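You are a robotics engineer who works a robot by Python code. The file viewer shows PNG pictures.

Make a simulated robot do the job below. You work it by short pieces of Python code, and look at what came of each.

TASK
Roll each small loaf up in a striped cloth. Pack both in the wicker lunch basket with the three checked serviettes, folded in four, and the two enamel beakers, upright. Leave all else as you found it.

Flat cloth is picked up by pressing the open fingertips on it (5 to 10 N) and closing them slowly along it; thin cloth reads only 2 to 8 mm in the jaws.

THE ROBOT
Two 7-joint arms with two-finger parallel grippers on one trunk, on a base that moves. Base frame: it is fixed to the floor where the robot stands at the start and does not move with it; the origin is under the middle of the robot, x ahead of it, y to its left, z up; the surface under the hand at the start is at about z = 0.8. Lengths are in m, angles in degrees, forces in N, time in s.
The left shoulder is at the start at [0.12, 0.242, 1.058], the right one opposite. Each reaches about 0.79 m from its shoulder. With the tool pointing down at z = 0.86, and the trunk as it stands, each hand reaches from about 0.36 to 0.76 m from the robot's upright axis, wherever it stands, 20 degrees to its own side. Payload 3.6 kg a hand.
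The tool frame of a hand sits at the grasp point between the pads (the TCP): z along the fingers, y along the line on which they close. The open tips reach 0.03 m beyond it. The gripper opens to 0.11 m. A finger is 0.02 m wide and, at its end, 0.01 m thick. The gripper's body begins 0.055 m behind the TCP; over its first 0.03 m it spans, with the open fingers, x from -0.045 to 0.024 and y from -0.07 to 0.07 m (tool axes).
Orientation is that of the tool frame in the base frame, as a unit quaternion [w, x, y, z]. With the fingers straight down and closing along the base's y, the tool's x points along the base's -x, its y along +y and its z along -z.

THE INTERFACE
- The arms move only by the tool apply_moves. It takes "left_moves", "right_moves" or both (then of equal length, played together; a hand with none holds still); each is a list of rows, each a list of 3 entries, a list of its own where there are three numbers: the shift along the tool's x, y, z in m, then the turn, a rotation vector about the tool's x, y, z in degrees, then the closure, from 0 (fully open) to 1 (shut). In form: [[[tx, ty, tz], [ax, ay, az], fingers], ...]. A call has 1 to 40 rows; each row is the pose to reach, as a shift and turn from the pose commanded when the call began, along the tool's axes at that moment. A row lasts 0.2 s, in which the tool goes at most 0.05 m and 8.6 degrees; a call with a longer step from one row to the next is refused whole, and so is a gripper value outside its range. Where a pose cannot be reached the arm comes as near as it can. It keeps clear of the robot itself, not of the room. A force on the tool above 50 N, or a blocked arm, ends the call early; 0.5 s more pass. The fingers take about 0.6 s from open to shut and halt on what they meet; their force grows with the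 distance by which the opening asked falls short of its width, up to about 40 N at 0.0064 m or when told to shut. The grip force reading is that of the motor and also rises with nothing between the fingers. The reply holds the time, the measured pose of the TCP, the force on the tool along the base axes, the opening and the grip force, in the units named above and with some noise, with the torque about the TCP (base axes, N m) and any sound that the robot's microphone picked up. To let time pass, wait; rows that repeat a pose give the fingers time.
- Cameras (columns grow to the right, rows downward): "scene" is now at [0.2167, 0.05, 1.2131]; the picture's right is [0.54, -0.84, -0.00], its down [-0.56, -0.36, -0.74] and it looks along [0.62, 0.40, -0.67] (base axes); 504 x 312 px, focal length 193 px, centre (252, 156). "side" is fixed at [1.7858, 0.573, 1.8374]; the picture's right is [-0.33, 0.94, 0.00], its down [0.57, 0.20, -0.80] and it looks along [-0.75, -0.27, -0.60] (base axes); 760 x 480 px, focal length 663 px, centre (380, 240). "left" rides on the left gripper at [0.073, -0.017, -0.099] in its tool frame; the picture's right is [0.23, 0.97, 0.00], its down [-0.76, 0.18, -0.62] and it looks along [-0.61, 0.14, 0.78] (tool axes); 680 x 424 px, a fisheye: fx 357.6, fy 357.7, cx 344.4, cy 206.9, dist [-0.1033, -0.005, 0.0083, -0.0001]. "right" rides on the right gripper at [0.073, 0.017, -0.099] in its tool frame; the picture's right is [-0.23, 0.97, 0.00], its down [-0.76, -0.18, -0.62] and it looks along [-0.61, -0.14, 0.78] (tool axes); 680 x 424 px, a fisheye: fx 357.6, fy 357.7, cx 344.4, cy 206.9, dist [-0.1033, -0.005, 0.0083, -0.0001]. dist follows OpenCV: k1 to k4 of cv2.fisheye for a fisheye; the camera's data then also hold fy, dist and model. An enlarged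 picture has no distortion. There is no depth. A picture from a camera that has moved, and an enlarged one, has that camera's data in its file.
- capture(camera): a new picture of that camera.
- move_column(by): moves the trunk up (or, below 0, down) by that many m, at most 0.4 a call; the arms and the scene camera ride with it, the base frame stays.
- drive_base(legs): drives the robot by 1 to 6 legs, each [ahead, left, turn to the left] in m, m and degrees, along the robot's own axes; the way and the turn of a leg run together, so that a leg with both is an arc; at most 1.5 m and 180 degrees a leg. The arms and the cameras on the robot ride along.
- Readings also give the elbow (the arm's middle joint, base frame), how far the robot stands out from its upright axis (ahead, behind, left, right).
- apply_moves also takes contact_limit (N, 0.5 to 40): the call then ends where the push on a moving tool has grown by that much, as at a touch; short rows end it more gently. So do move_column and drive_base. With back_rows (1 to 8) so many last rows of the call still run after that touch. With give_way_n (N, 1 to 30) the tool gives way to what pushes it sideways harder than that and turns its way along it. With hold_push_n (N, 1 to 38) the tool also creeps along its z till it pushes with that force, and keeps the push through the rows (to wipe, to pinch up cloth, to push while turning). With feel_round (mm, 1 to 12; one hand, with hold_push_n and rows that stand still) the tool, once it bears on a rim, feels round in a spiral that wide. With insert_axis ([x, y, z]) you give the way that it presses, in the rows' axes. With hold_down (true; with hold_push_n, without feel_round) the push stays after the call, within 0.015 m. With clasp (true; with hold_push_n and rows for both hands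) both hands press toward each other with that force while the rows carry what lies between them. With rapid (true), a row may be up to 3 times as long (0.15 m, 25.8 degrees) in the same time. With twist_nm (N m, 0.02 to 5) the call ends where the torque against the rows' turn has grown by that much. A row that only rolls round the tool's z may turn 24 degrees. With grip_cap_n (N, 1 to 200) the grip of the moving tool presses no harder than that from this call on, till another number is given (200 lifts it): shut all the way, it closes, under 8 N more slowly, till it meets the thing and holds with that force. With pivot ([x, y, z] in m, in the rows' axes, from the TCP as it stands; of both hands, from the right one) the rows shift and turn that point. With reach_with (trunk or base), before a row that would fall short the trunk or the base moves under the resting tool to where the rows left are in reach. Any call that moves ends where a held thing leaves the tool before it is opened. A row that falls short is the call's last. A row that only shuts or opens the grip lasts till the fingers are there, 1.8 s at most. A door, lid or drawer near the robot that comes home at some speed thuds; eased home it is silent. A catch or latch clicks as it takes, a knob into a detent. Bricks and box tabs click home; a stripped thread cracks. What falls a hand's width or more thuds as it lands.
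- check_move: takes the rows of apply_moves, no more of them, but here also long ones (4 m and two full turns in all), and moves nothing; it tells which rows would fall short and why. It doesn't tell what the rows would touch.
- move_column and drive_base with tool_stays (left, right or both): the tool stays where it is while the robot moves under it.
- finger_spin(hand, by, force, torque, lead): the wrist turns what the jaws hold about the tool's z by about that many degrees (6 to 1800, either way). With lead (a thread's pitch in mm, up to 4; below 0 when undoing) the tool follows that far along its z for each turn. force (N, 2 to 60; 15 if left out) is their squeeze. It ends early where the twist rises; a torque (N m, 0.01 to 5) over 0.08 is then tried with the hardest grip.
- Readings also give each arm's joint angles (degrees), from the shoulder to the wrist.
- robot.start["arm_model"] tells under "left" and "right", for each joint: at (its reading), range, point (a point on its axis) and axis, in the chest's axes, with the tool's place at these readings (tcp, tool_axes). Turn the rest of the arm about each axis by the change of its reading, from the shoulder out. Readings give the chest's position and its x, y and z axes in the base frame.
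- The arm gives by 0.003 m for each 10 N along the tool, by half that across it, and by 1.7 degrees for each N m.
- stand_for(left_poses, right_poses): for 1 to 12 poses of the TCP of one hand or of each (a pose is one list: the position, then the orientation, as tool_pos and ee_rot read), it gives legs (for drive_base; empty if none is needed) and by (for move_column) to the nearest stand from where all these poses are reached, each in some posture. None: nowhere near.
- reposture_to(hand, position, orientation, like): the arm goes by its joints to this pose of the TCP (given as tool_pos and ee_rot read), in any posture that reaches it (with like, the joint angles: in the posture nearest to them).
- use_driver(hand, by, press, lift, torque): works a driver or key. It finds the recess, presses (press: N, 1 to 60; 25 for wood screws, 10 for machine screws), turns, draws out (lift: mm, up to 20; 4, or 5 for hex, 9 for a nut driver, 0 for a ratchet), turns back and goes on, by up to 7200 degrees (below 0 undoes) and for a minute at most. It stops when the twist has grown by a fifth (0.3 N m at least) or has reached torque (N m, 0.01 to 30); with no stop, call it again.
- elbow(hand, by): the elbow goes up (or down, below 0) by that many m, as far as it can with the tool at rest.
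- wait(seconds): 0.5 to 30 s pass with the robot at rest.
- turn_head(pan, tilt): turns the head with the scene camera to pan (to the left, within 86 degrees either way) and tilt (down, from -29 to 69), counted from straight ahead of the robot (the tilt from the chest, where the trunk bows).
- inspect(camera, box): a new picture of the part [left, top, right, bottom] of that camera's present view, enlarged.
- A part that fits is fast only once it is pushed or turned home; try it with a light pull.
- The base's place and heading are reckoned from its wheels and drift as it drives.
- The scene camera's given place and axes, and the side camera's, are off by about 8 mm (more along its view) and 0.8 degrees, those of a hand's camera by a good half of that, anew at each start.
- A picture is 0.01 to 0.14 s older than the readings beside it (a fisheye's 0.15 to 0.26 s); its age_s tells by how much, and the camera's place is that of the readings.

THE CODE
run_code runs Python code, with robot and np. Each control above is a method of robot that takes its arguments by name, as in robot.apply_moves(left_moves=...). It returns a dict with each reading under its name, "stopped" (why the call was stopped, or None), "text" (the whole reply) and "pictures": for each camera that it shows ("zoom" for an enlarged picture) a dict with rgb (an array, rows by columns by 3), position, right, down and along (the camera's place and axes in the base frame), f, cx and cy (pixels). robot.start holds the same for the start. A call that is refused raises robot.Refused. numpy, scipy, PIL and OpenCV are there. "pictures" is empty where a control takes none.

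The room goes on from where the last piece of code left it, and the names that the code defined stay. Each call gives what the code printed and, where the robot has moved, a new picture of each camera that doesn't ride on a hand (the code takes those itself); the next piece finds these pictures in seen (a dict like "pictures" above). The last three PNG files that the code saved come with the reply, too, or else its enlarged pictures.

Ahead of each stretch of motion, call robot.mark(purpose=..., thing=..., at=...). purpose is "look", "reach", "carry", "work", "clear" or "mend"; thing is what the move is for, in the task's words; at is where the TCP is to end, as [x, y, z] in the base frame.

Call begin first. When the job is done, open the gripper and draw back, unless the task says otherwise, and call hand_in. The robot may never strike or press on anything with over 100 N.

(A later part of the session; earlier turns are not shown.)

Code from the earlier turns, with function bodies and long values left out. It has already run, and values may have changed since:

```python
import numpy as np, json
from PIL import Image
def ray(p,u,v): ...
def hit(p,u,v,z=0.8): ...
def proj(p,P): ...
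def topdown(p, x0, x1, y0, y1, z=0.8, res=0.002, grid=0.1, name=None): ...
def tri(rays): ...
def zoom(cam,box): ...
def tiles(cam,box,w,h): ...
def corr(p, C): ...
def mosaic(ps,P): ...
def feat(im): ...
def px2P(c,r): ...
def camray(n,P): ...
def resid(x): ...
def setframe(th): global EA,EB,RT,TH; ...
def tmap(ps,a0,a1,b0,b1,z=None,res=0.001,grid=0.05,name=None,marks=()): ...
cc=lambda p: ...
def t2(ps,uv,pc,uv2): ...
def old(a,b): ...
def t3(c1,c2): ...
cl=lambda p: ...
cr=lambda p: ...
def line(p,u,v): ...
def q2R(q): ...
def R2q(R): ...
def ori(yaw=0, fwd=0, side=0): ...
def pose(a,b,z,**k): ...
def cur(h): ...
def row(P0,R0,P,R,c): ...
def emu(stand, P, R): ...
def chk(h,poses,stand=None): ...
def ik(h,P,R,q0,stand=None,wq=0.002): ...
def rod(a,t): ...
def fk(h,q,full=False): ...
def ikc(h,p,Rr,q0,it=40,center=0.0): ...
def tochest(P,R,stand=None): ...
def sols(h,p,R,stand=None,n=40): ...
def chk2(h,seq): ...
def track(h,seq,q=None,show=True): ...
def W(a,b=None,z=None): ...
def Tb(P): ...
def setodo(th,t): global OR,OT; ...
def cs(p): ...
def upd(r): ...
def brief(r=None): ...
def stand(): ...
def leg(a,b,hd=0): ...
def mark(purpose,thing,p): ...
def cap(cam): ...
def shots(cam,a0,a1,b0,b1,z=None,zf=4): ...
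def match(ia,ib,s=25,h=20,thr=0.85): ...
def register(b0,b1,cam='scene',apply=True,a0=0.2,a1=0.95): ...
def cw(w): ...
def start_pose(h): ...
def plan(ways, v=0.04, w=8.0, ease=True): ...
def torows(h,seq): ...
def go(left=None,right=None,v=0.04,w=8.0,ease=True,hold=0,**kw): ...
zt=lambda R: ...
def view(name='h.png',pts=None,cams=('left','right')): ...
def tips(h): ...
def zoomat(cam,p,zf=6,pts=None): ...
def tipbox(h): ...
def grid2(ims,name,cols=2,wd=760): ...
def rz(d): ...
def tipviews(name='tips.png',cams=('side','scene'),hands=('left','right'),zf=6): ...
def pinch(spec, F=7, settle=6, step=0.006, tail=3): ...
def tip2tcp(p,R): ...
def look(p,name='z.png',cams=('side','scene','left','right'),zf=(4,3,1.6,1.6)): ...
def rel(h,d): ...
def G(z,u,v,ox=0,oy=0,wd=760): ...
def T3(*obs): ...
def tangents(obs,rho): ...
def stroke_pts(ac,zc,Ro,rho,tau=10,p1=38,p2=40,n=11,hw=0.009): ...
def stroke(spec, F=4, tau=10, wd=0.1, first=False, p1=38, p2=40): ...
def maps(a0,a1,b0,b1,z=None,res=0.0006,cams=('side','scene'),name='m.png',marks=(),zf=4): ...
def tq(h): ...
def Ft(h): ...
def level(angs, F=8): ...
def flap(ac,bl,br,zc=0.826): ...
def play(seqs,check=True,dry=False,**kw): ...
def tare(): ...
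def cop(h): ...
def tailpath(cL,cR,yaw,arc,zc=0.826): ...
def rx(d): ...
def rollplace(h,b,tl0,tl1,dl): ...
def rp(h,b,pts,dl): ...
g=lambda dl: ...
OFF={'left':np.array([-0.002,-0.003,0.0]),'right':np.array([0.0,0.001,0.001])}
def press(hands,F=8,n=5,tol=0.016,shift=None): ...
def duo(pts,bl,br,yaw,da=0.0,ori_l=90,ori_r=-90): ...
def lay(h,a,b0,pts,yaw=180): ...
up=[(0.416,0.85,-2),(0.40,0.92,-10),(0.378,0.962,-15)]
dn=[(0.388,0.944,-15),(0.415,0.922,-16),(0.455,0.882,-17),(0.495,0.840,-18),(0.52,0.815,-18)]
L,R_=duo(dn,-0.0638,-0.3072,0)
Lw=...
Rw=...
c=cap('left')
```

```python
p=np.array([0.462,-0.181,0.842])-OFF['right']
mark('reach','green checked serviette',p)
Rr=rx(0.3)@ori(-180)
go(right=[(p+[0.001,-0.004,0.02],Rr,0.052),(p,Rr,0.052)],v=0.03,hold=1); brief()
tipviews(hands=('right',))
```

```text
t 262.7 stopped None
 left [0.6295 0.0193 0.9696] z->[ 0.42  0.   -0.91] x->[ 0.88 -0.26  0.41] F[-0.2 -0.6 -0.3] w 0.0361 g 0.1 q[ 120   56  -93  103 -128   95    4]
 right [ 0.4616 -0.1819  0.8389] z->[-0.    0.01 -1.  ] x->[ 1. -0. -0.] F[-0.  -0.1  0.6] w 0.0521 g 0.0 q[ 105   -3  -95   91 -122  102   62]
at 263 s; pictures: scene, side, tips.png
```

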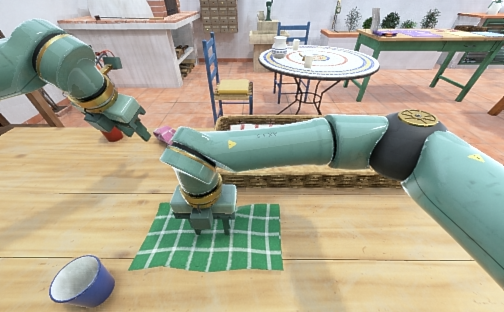

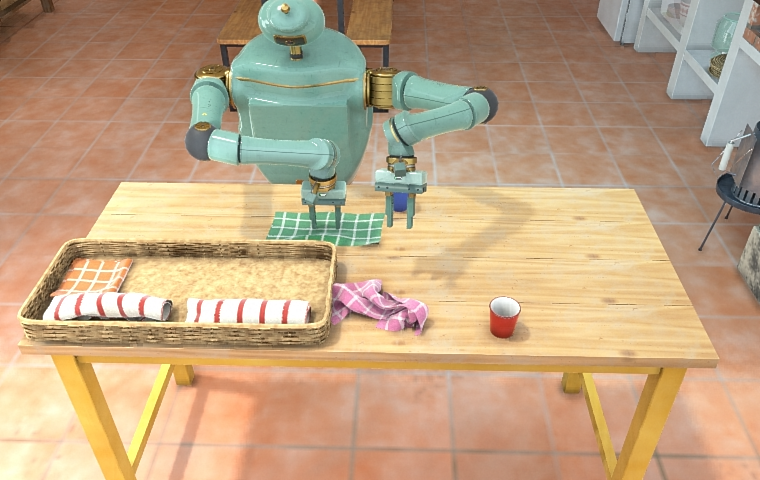

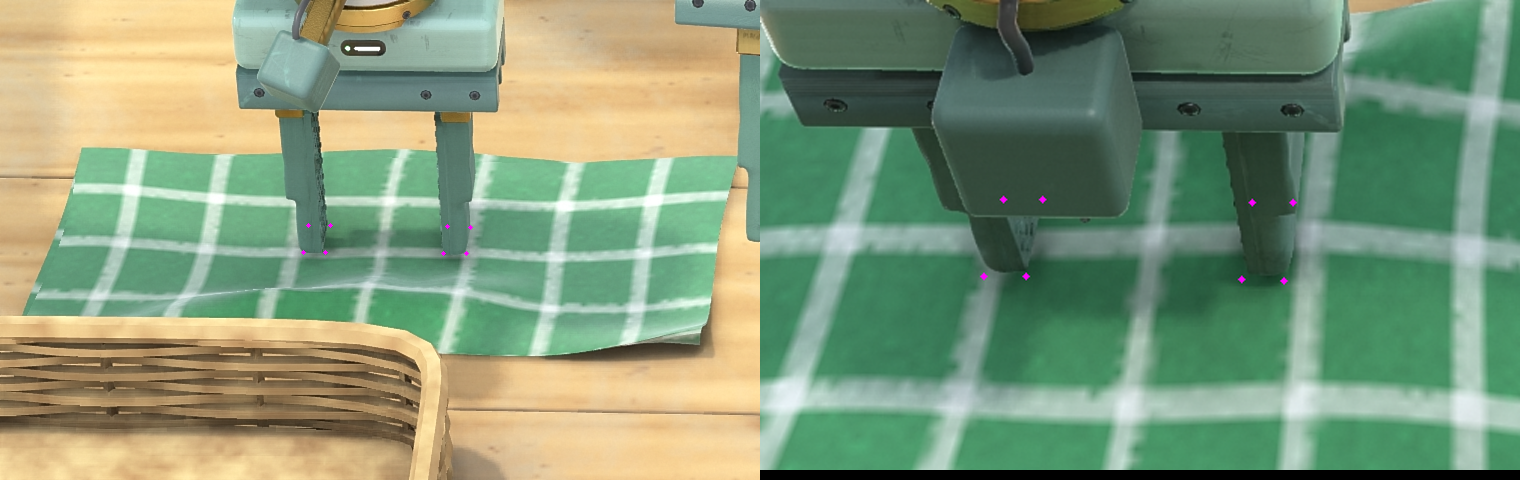

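```python
mark('work','green checked serviette',(0.462,-0.181,0.834))
tare(); ok=press(['right'],9); print(ok)
if ok:
    pinch({'right':(rel('right',(0,0,0)),(0,0,0))},F=9,settle=1); brief()
    look((0.462,-0.181,0.81),cams=('side','right'),zf=(5,1.2))
```

```text
tare {'left': (array([ 0. , -0.6, -0.3]), array([ 0.09, -0.02,  0.03])), 'right': (array([ 0. , -0.1,  0.6]), array([0.01, 0.  , 0.  ]))}
cop {'right': (0.0216, array([0.3, 1.3, 9.4]), array([-0.001,  0.004, -1.   ]))}
{'right': (-0.0088, array([-1.2, -1. ,  9. ]), array([-0.002,  0.002, -1.   ]))}
True
t 269.6 stopped None
 left [0.6293 0.0193 0.9698] z->[ 0.42  0.   -0.91] x->[ 0.88 -0.26  0.41] F[-0.4 -0.4 -0.3] w 0.0361 g 0.0 q[ 120   56  -93  103 -128   95    4]
 right [ 0.4616 -0.1805  0.8338] z->[ 0.  0. -1.] x->[ 1.   -0.01  0.  ] F[0.6 1.4 8.8] w 0.0018 g 40.2 q[ 105   -3  -96   91 -123  102   63]
at 270 s; pictures: scene, side, z.png
```

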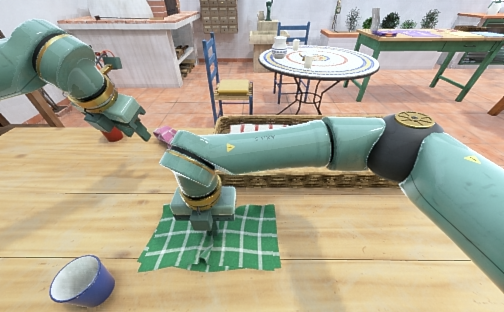

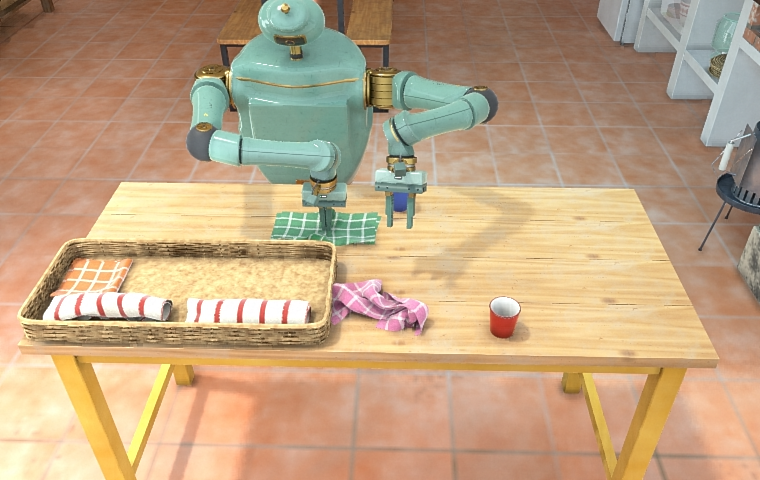

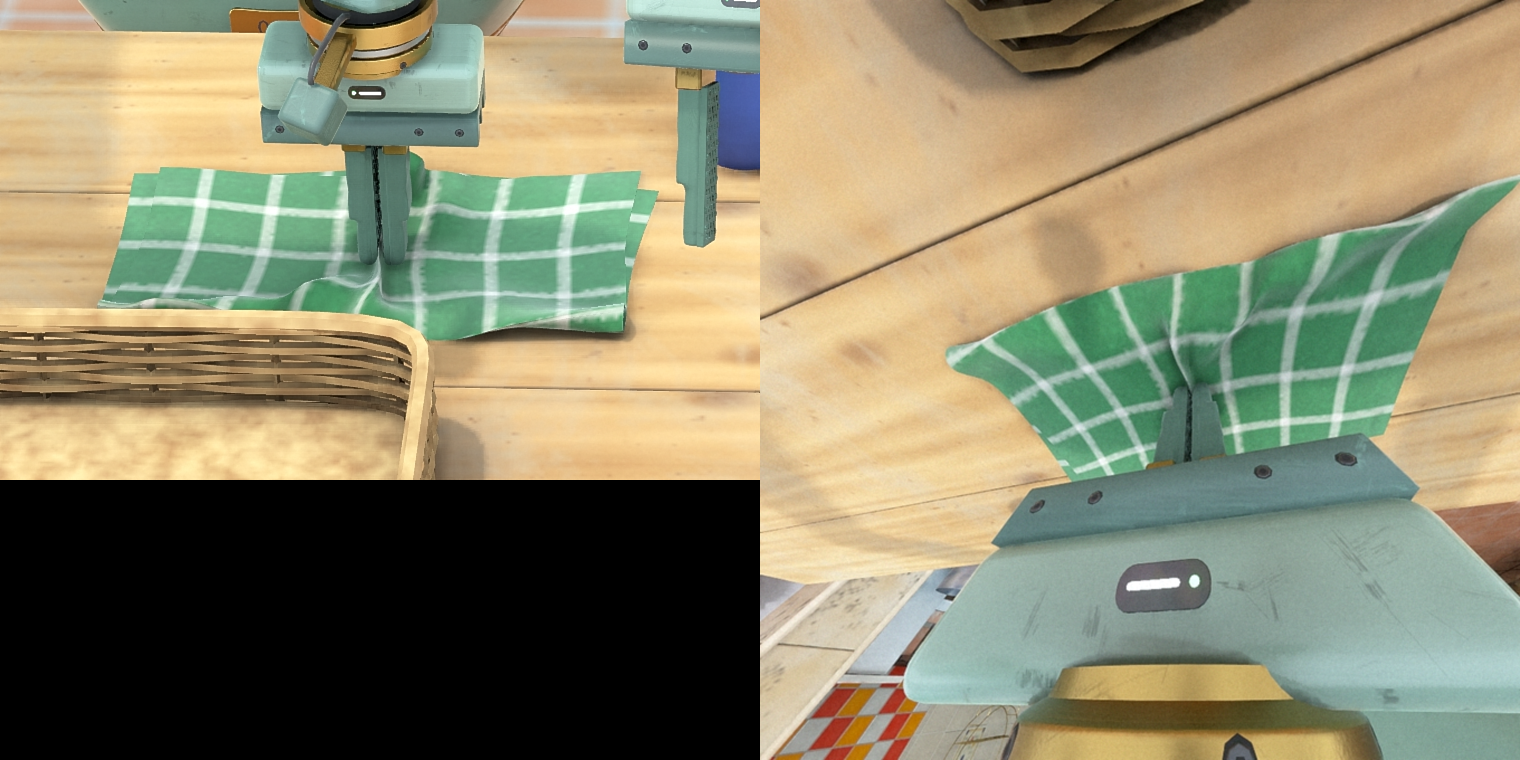

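```python
maps(0.34,0.60,-0.38,0.02,res=0.0005,name='gr.png')
grid2([zoomat('scene',(0.42,-0.181,0.81),3)[1],zoomat('side',(0.44,-0.181,0.81),8)[1],zoomat('right',(0.48,-0.181,0.81),3)[1],zoomat('left',(0.462,-0.181,0.81),4)[1]],'z.png')
```

```text
at 270 s; pictures: gr.png, z.png
```

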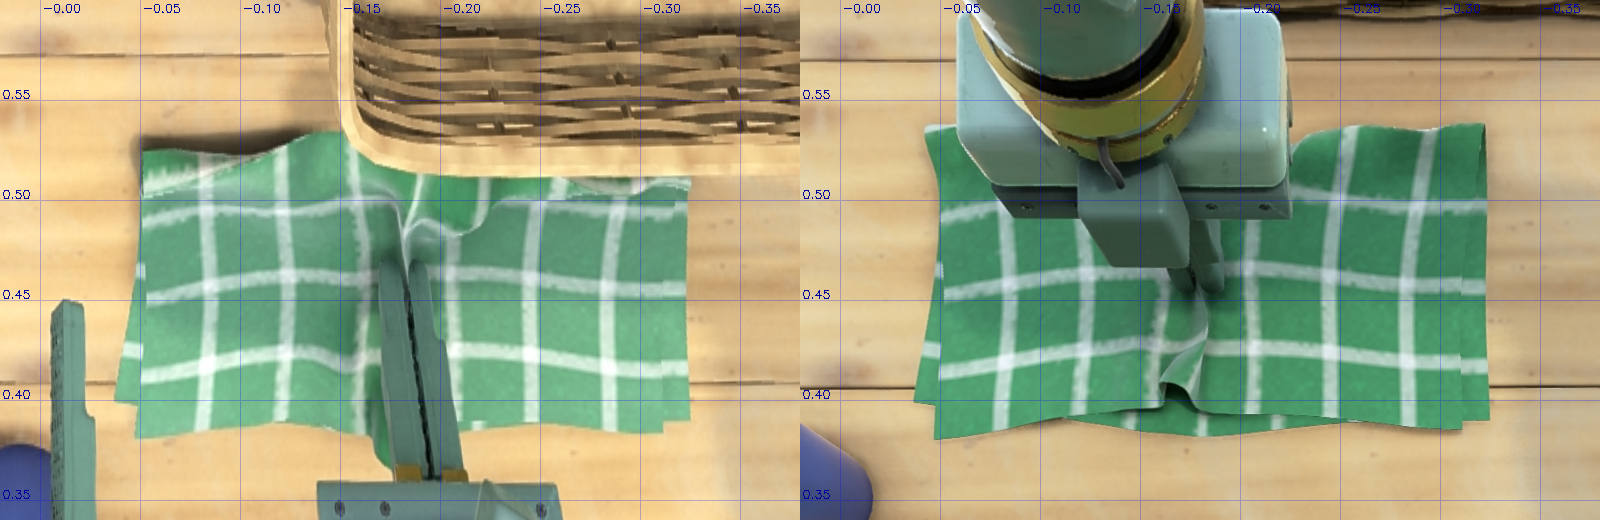

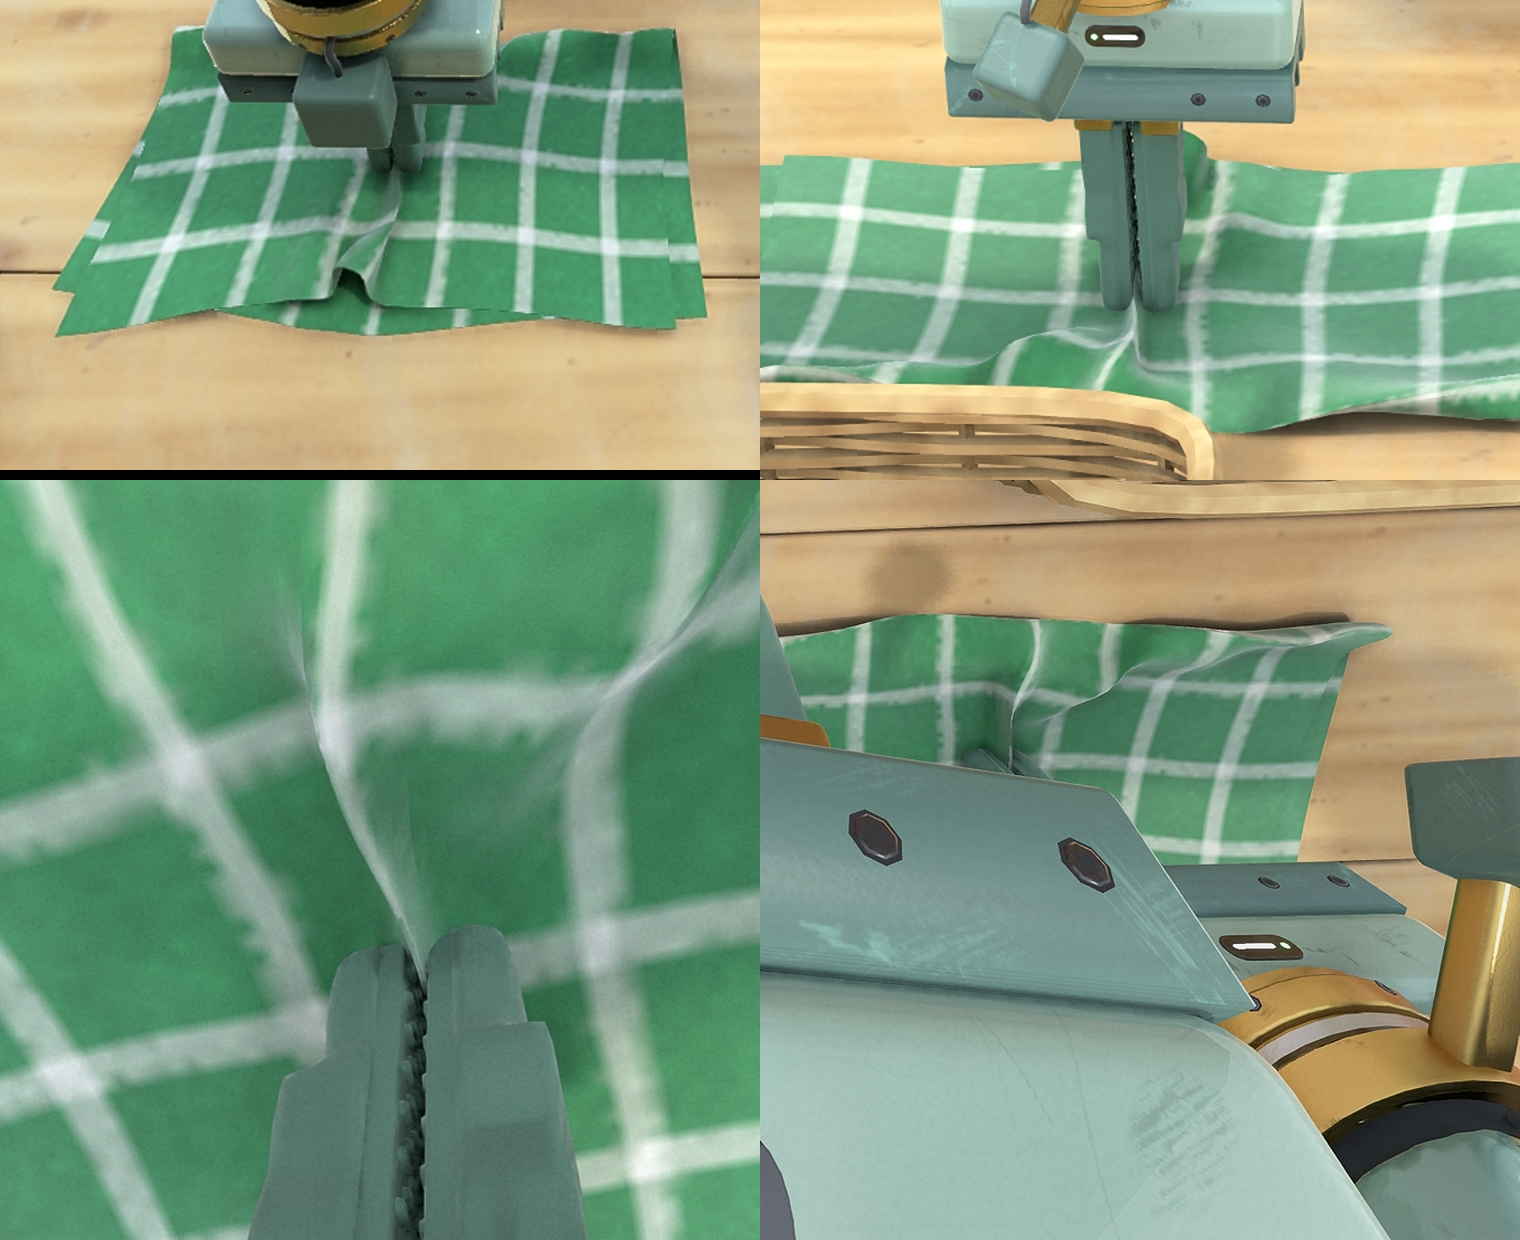

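```python
mark('mend','green checked serviette',(0.455,-0.181,0.834))
P0,R0=start_pose('right')
ws=[0.012,0.017,0.022,0.027,0.032,0.037,0.042,0.042]
sq=[(P0+RT@np.array([-0.007*min(1,(i+1)/6),0,0]),R0,cw(w)) for i,w in enumerate(ws)]
play({'right':sq},hold_push_n=5); brief()
go(right=[(rel('right',(0.004,0,0.022)),None,0.042),((0.50,-0.181,0.872),rx(-0.1)@ori(-180),0.052)],v=0.03,hold=1); brief()
maps(0.34,0.60,-0.38,0.02,res=0.0005,name='gr.png')
grid2([zoomat('scene',(0.44,-0.181,0.81),2.5)[1],zoomat('side',(0.46,-0.181,0.81),5.5)[1],zoomat('right',(0.50,-0.181,0.81),1.3)[1],zoomat('left',(0.462,-0.181,0.81),4)[1]],'z.png')
```

```text
t 271.4 stopped None
 left [0.6295 0.0193 0.9695] z->[ 0.42  0.   -0.91] x->[ 0.88 -0.26  0.41] F[-0.4 -0.3 -0.5] w 0.0361 g 0.1 q[ 120   56  -93  103 -128   95    4]
 right [ 0.4557 -0.1814  0.8336] z->[-0.  0. -1.] x->[ 1.   -0.01 -0.  ] F[0.8 0.1 3.9] w 0.0420 g 0.0 q[ 105   -3  -95   92 -123  102   64]
t 273.0 stopped None
 left [0.6296 0.0191 0.9695] z->[ 0.42  0.   -0.91] x->[ 0.88 -0.26  0.41] F[-0.3 -0.4 -0.5] w 0.0361 g 0.0 q[ 120   56  -93  103 -128   95    4]
 right [ 0.5001 -0.1807  0.8714] z->[ 0. -0. -1.] x->[1. 0. 0.] F[-0.1 -0.1  0.4] w 0.0530 g 0.0 q[ 110   -4  -94   82 -118  104   53]
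at 273 s; pictures: scene, side, gr.png, z.png
```

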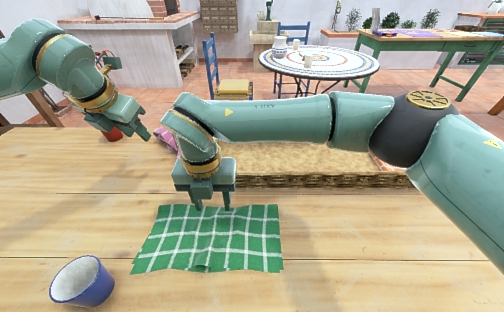

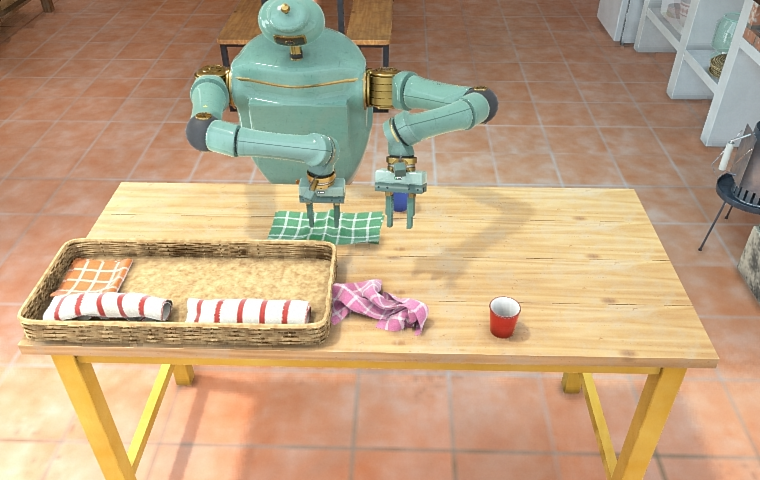

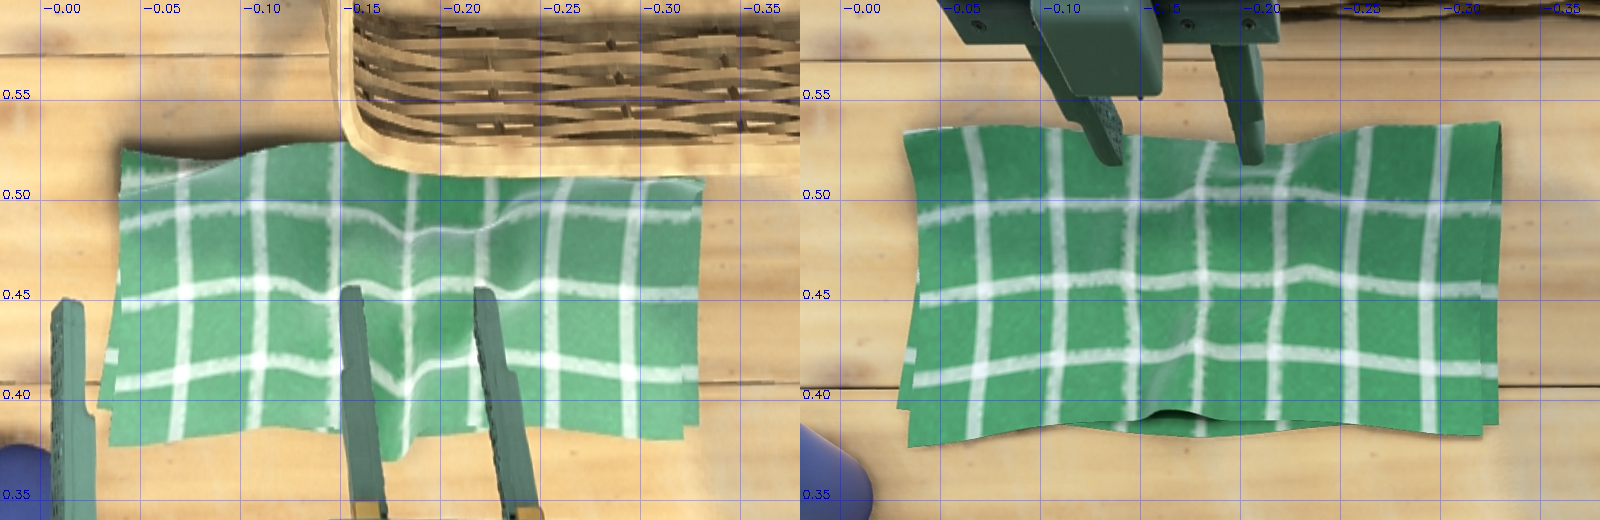

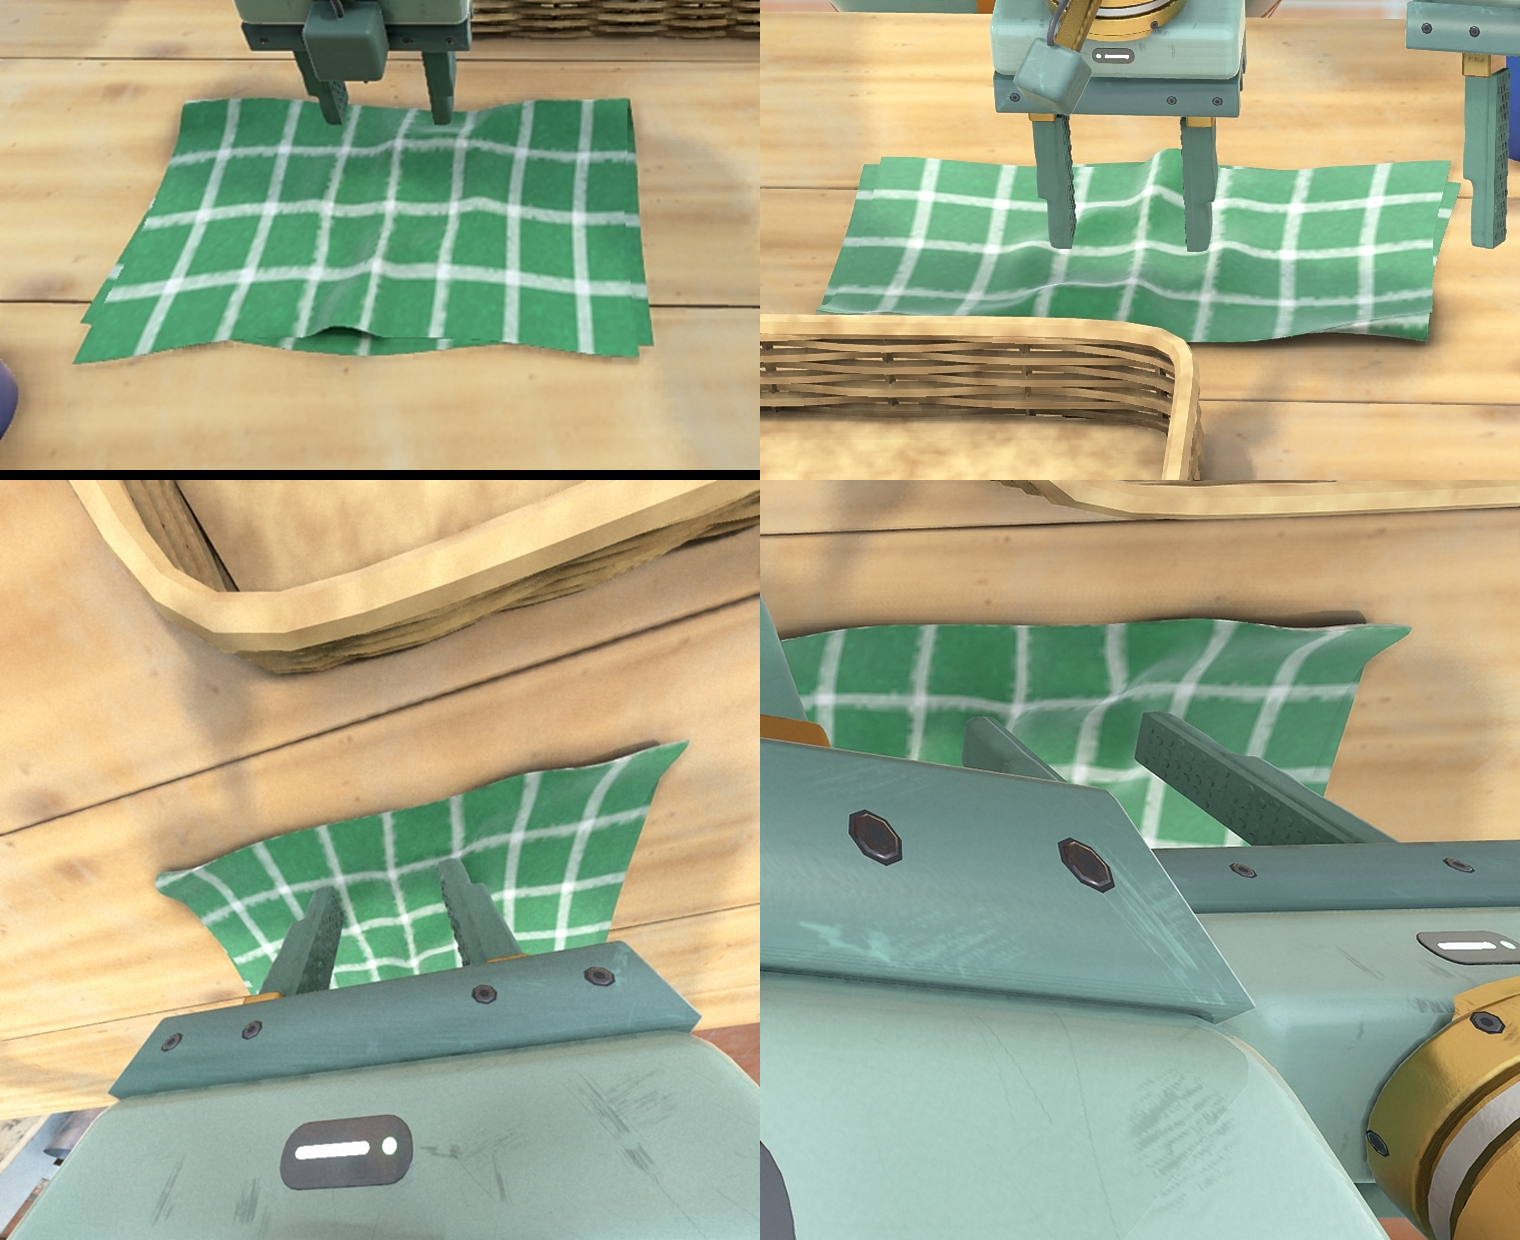

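```python
p=np.array([0.517,-0.181,0.841])-OFF['right']
mark('mend','green checked serviette',p)
go(right=[(p+[-0.002,0,0.012],None,0.052),(p,None,0.052)],v=0.025,hold=1)
tare(); ok=press(['right'],9); print(ok)
if ok:
    pinch({'right':(rel('right',(0,0,0)),(0,0,0))},F=9,settle=1); brief()
maps(0.34,0.60,-0.38,0.02,res=0.0005,name='gr.png')
grid2([zoomat('scene',(0.44,-0.181,0.81),2.5)[1],zoomat('side',(0.46,-0.181,0.81),5.5)[1],zoomat('right',(0.50,-0.181,0.81),1.6)[1],zoomat('left',(0.48,-0.181,0.81),4)[1]],'z.png')
```

```text
tare {'left': (array([-0.1, -0.4, -0.4]), array([ 0.07, -0.05,  0.02])), 'right': (array([0. , 0.1, 0.7]), array([-0.02,  0.01,  0.  ]))}
cop {'right': (-0.0081, array([1.1, 1. , 9.6]), array([ 0.003,  0.004, -1.   ]))}
True
t 284.1 stopped None
 left [0.6292 0.019  0.9699] z->[ 0.42 -0.   -0.91] x->[ 0.88 -0.26  0.41] F[-0.1 -0.1 -0.5] w 0.0361 g 0.1 q[ 120   56  -93  103 -128   95    4]
 right [ 0.5164 -0.1817  0.8336] z->[-0.  0. -1.] x->[ 1.   -0.01 -0.  ] F[ 0.  -1.3  8.9] w 0.0020 g 7.7 q[ 106   -5  -97   78 -120  101   52]
at 284 s; pictures: scene, side, gr.png, z.png
```

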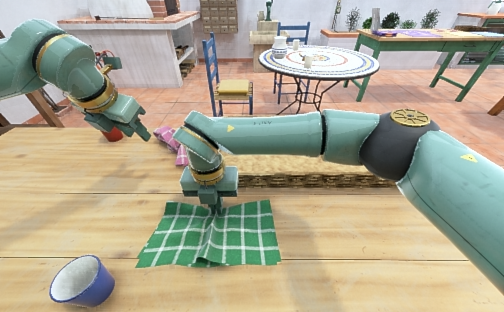

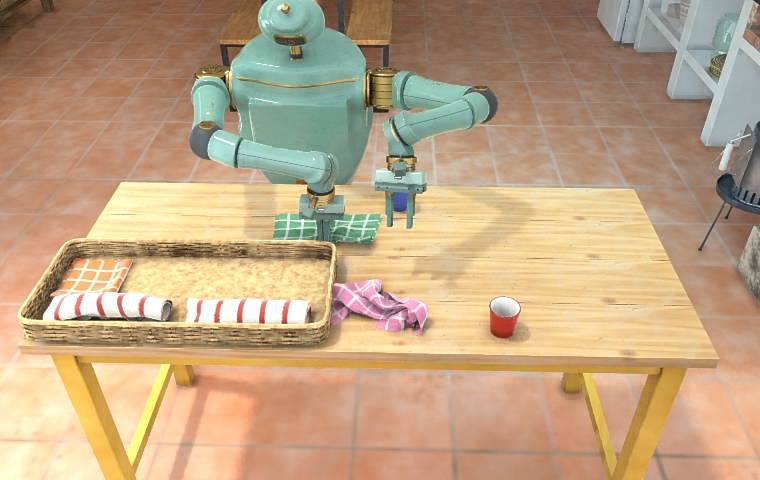

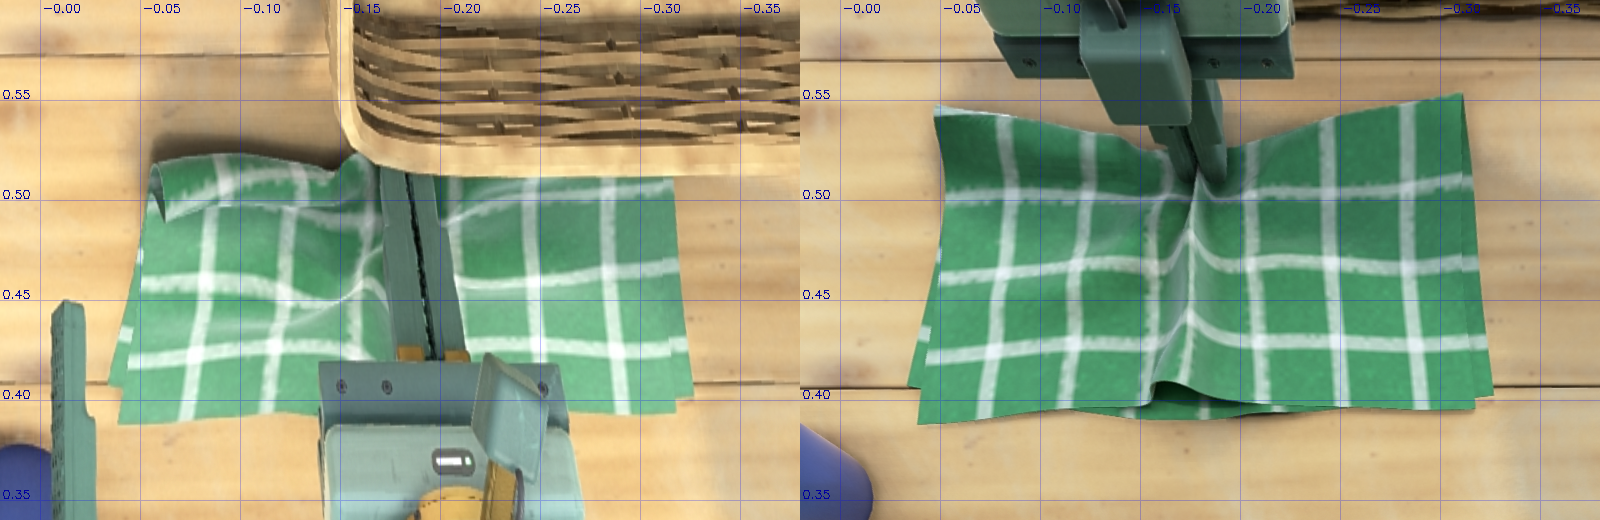

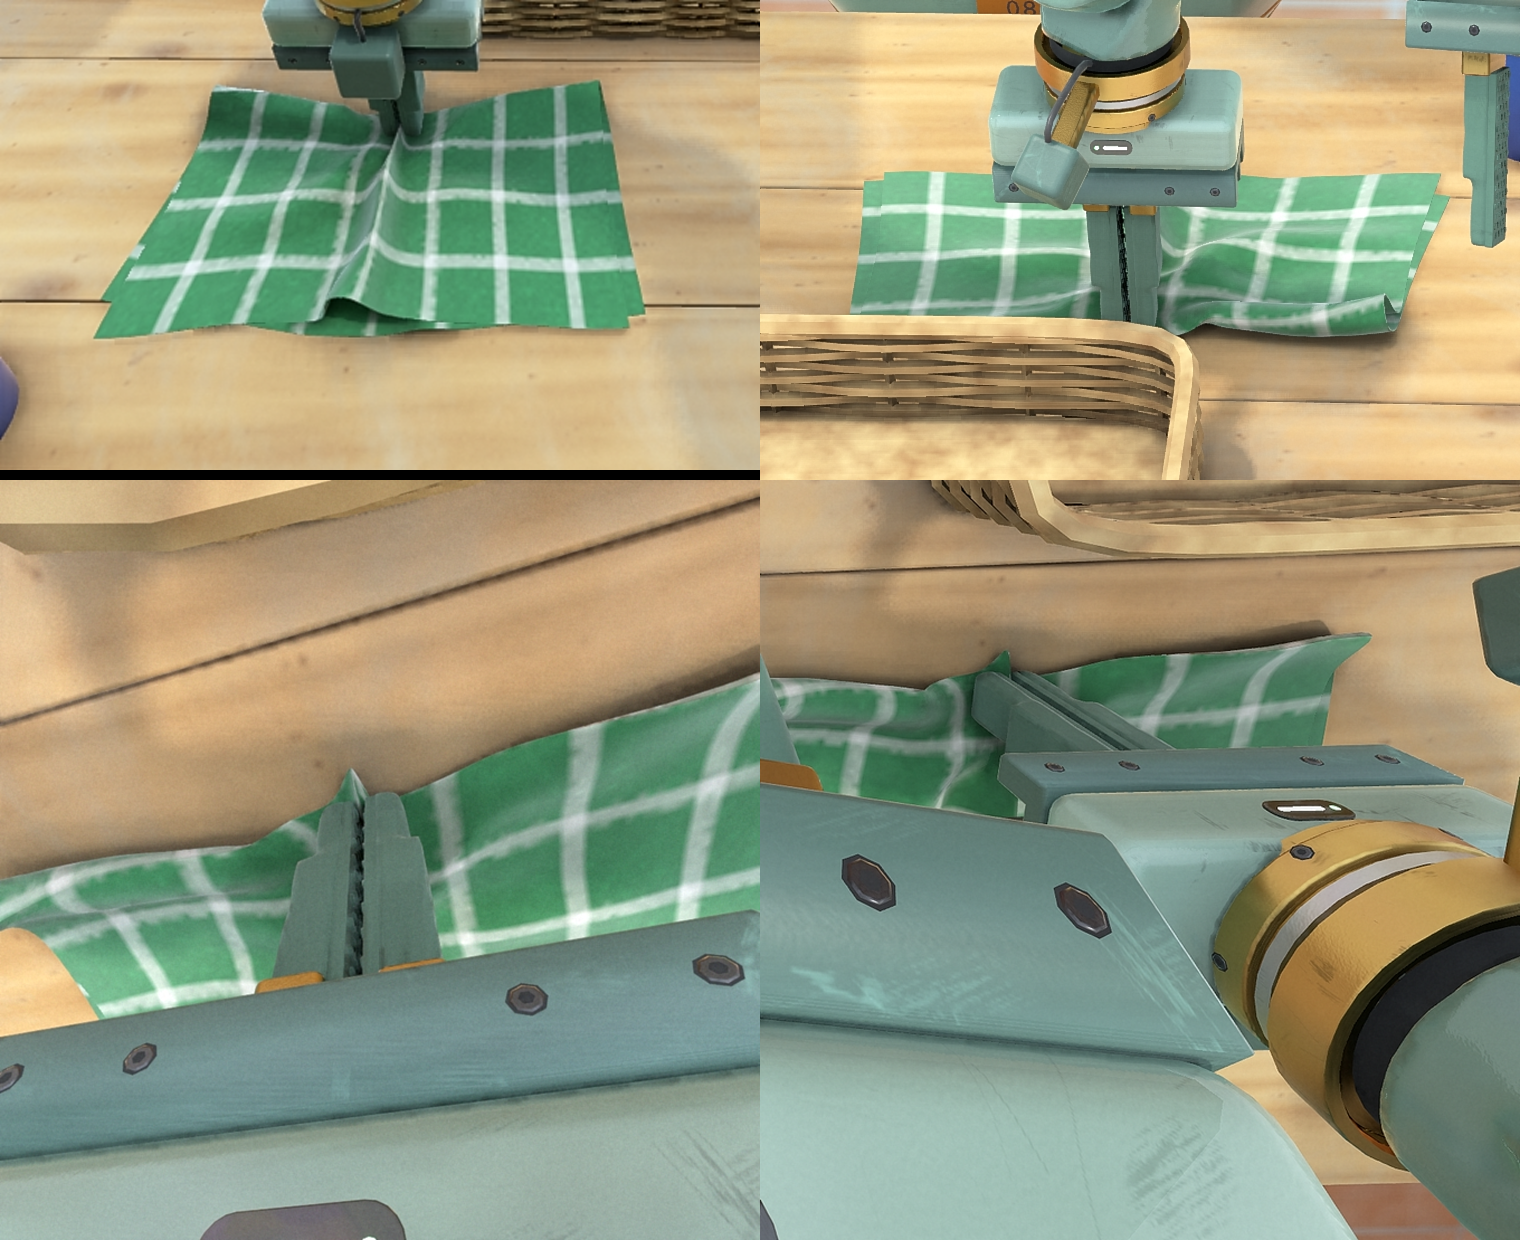

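```python
mark('mend','green checked serviette',(0.505,-0.181,0.875))
go(right=[(rel('right',(-0.012,0,0.04)),None,None)],v=0.015,hold=1); brief()
maps(0.34,0.60,-0.38,0.02,res=0.0005,name='gr.png')
grid2([zoomat('scene',(0.44,-0.181,0.81),2.5)[1],zoomat('side',(0.46,-0.181,0.81),5.5)[1],zoomat('right',(0.48,-0.181,0.81),1.3)[1],zoomat('left',(0.48,-0.181,0.81),4)[1]],'z.png')
```

```text
t 285.4 stopped None
 left [0.6296 0.0191 0.9696] z->[ 0.42  0.   -0.91] x->[ 0.88 -0.26  0.41] F[-0.1 -0.1 -0.4] w 0.0361 g 0.1 q[ 120   56  -93  103 -128   95    4]
 right [ 0.5052 -0.1821  0.8705] z->[-0.01 -0.   -1.  ] x->[ 1.   -0.01 -0.01] F[ 0.  -0.2  0.3] w 0.0020 g 7.3 q[ 110   -4  -94   81 -118  104   53]
at 285 s; pictures: scene, side, gr.png, z.png
```

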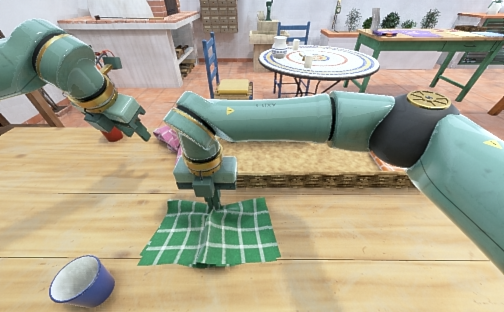

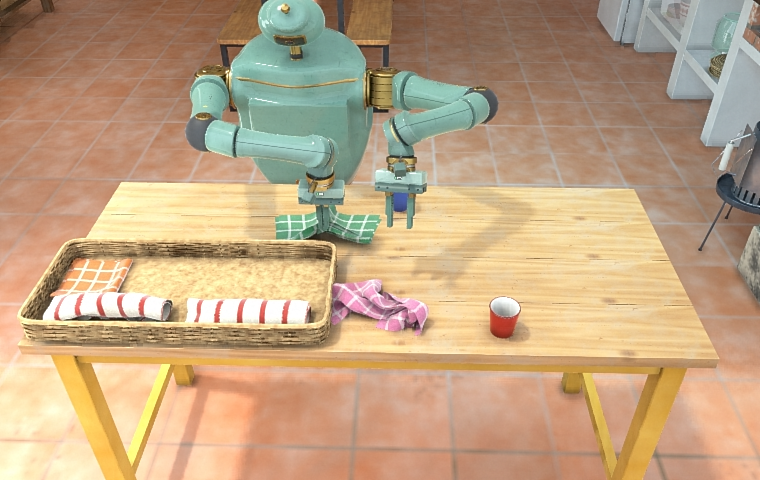

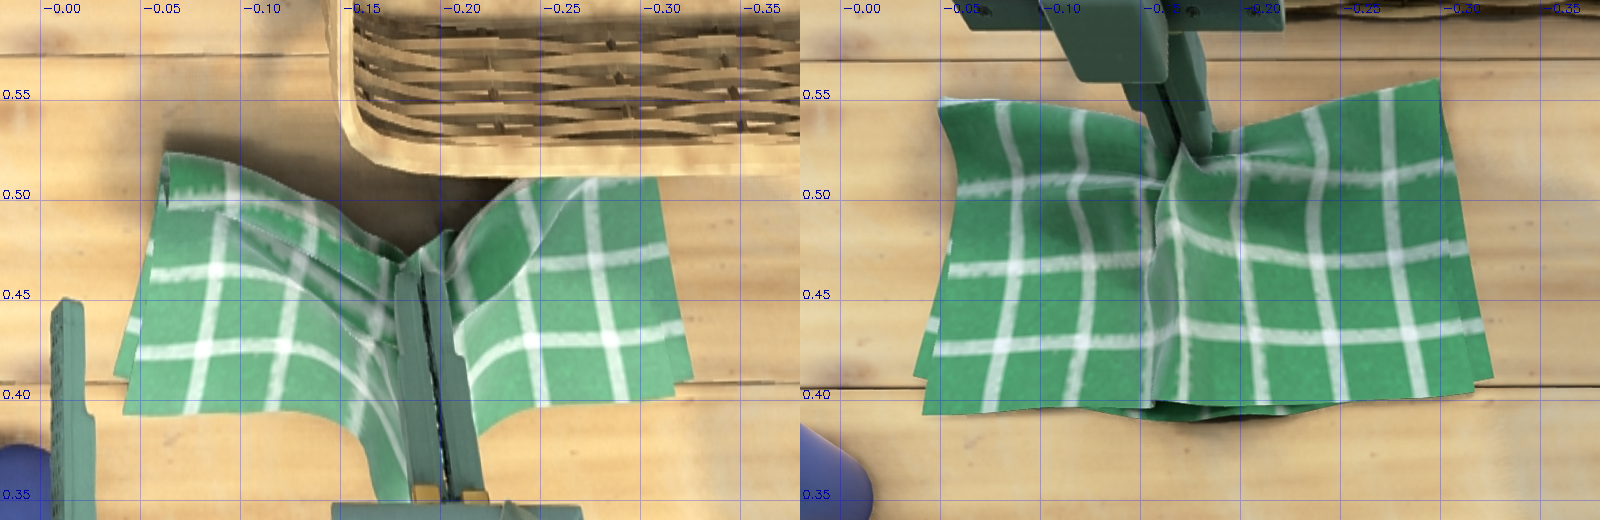

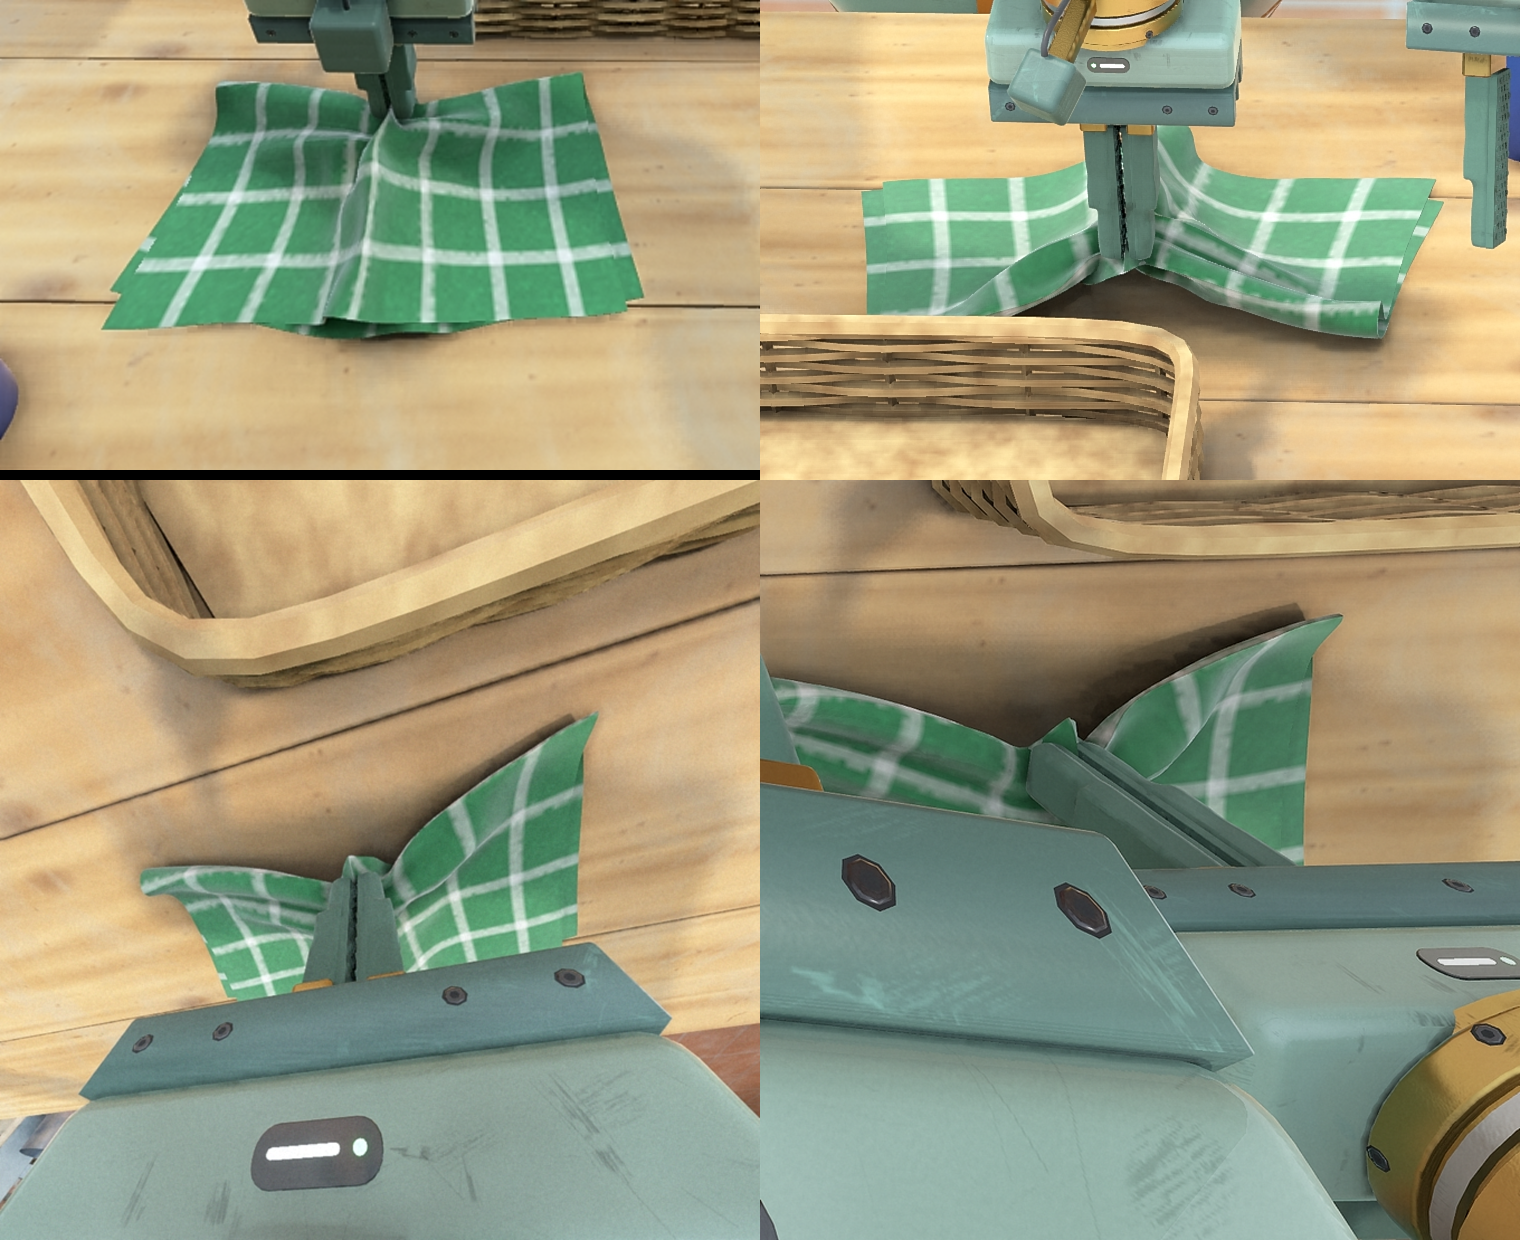

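```python
mark('mend','green checked serviette',(0.458,-0.18,0.839))
go(right=[(rel('right',(0,0,-0.006)),None,0.03),((0.495,-0.182,0.862),None,0.07),((0.462,-0.181,0.856),None,0.085),((0.458,-0.181,0.8395),None,0.085)],v=0.018,hold=1); brief()
maps(0.34,0.60,-0.38,0.02,res=0.0005,name='gr.png')
grid2([zoomat('scene',(0.44,-0.181,0.81),2.5)[1],zoomat('side',(0.46,-0.181,0.81),5.5)[1],zoomat('right',(0.48,-0.181,0.81),1.3)[1],zoomat('left',(0.48,-0.181,0.81),4)[1]],'z.png')
```

```text
t 287.1 stopped None
 left [0.6296 0.0191 0.9696] z->[ 0.42  0.   -0.91] x->[ 0.88 -0.26  0.41] F[-0.3 -0.1 -0.6] w 0.0361 g 0.0 q[ 120   56  -93  103 -128   95    4]
 right [ 0.457  -0.1807  0.8387] z->[ 0. -0. -1.] x->[ 1.   -0.01  0.  ] F[-0.1 -0.1  0.3] w 0.0846 g 0.1 q[ 106   -3  -96   92 -122  102   64]
at 287 s; pictures: scene, side, gr.png, z.png
```

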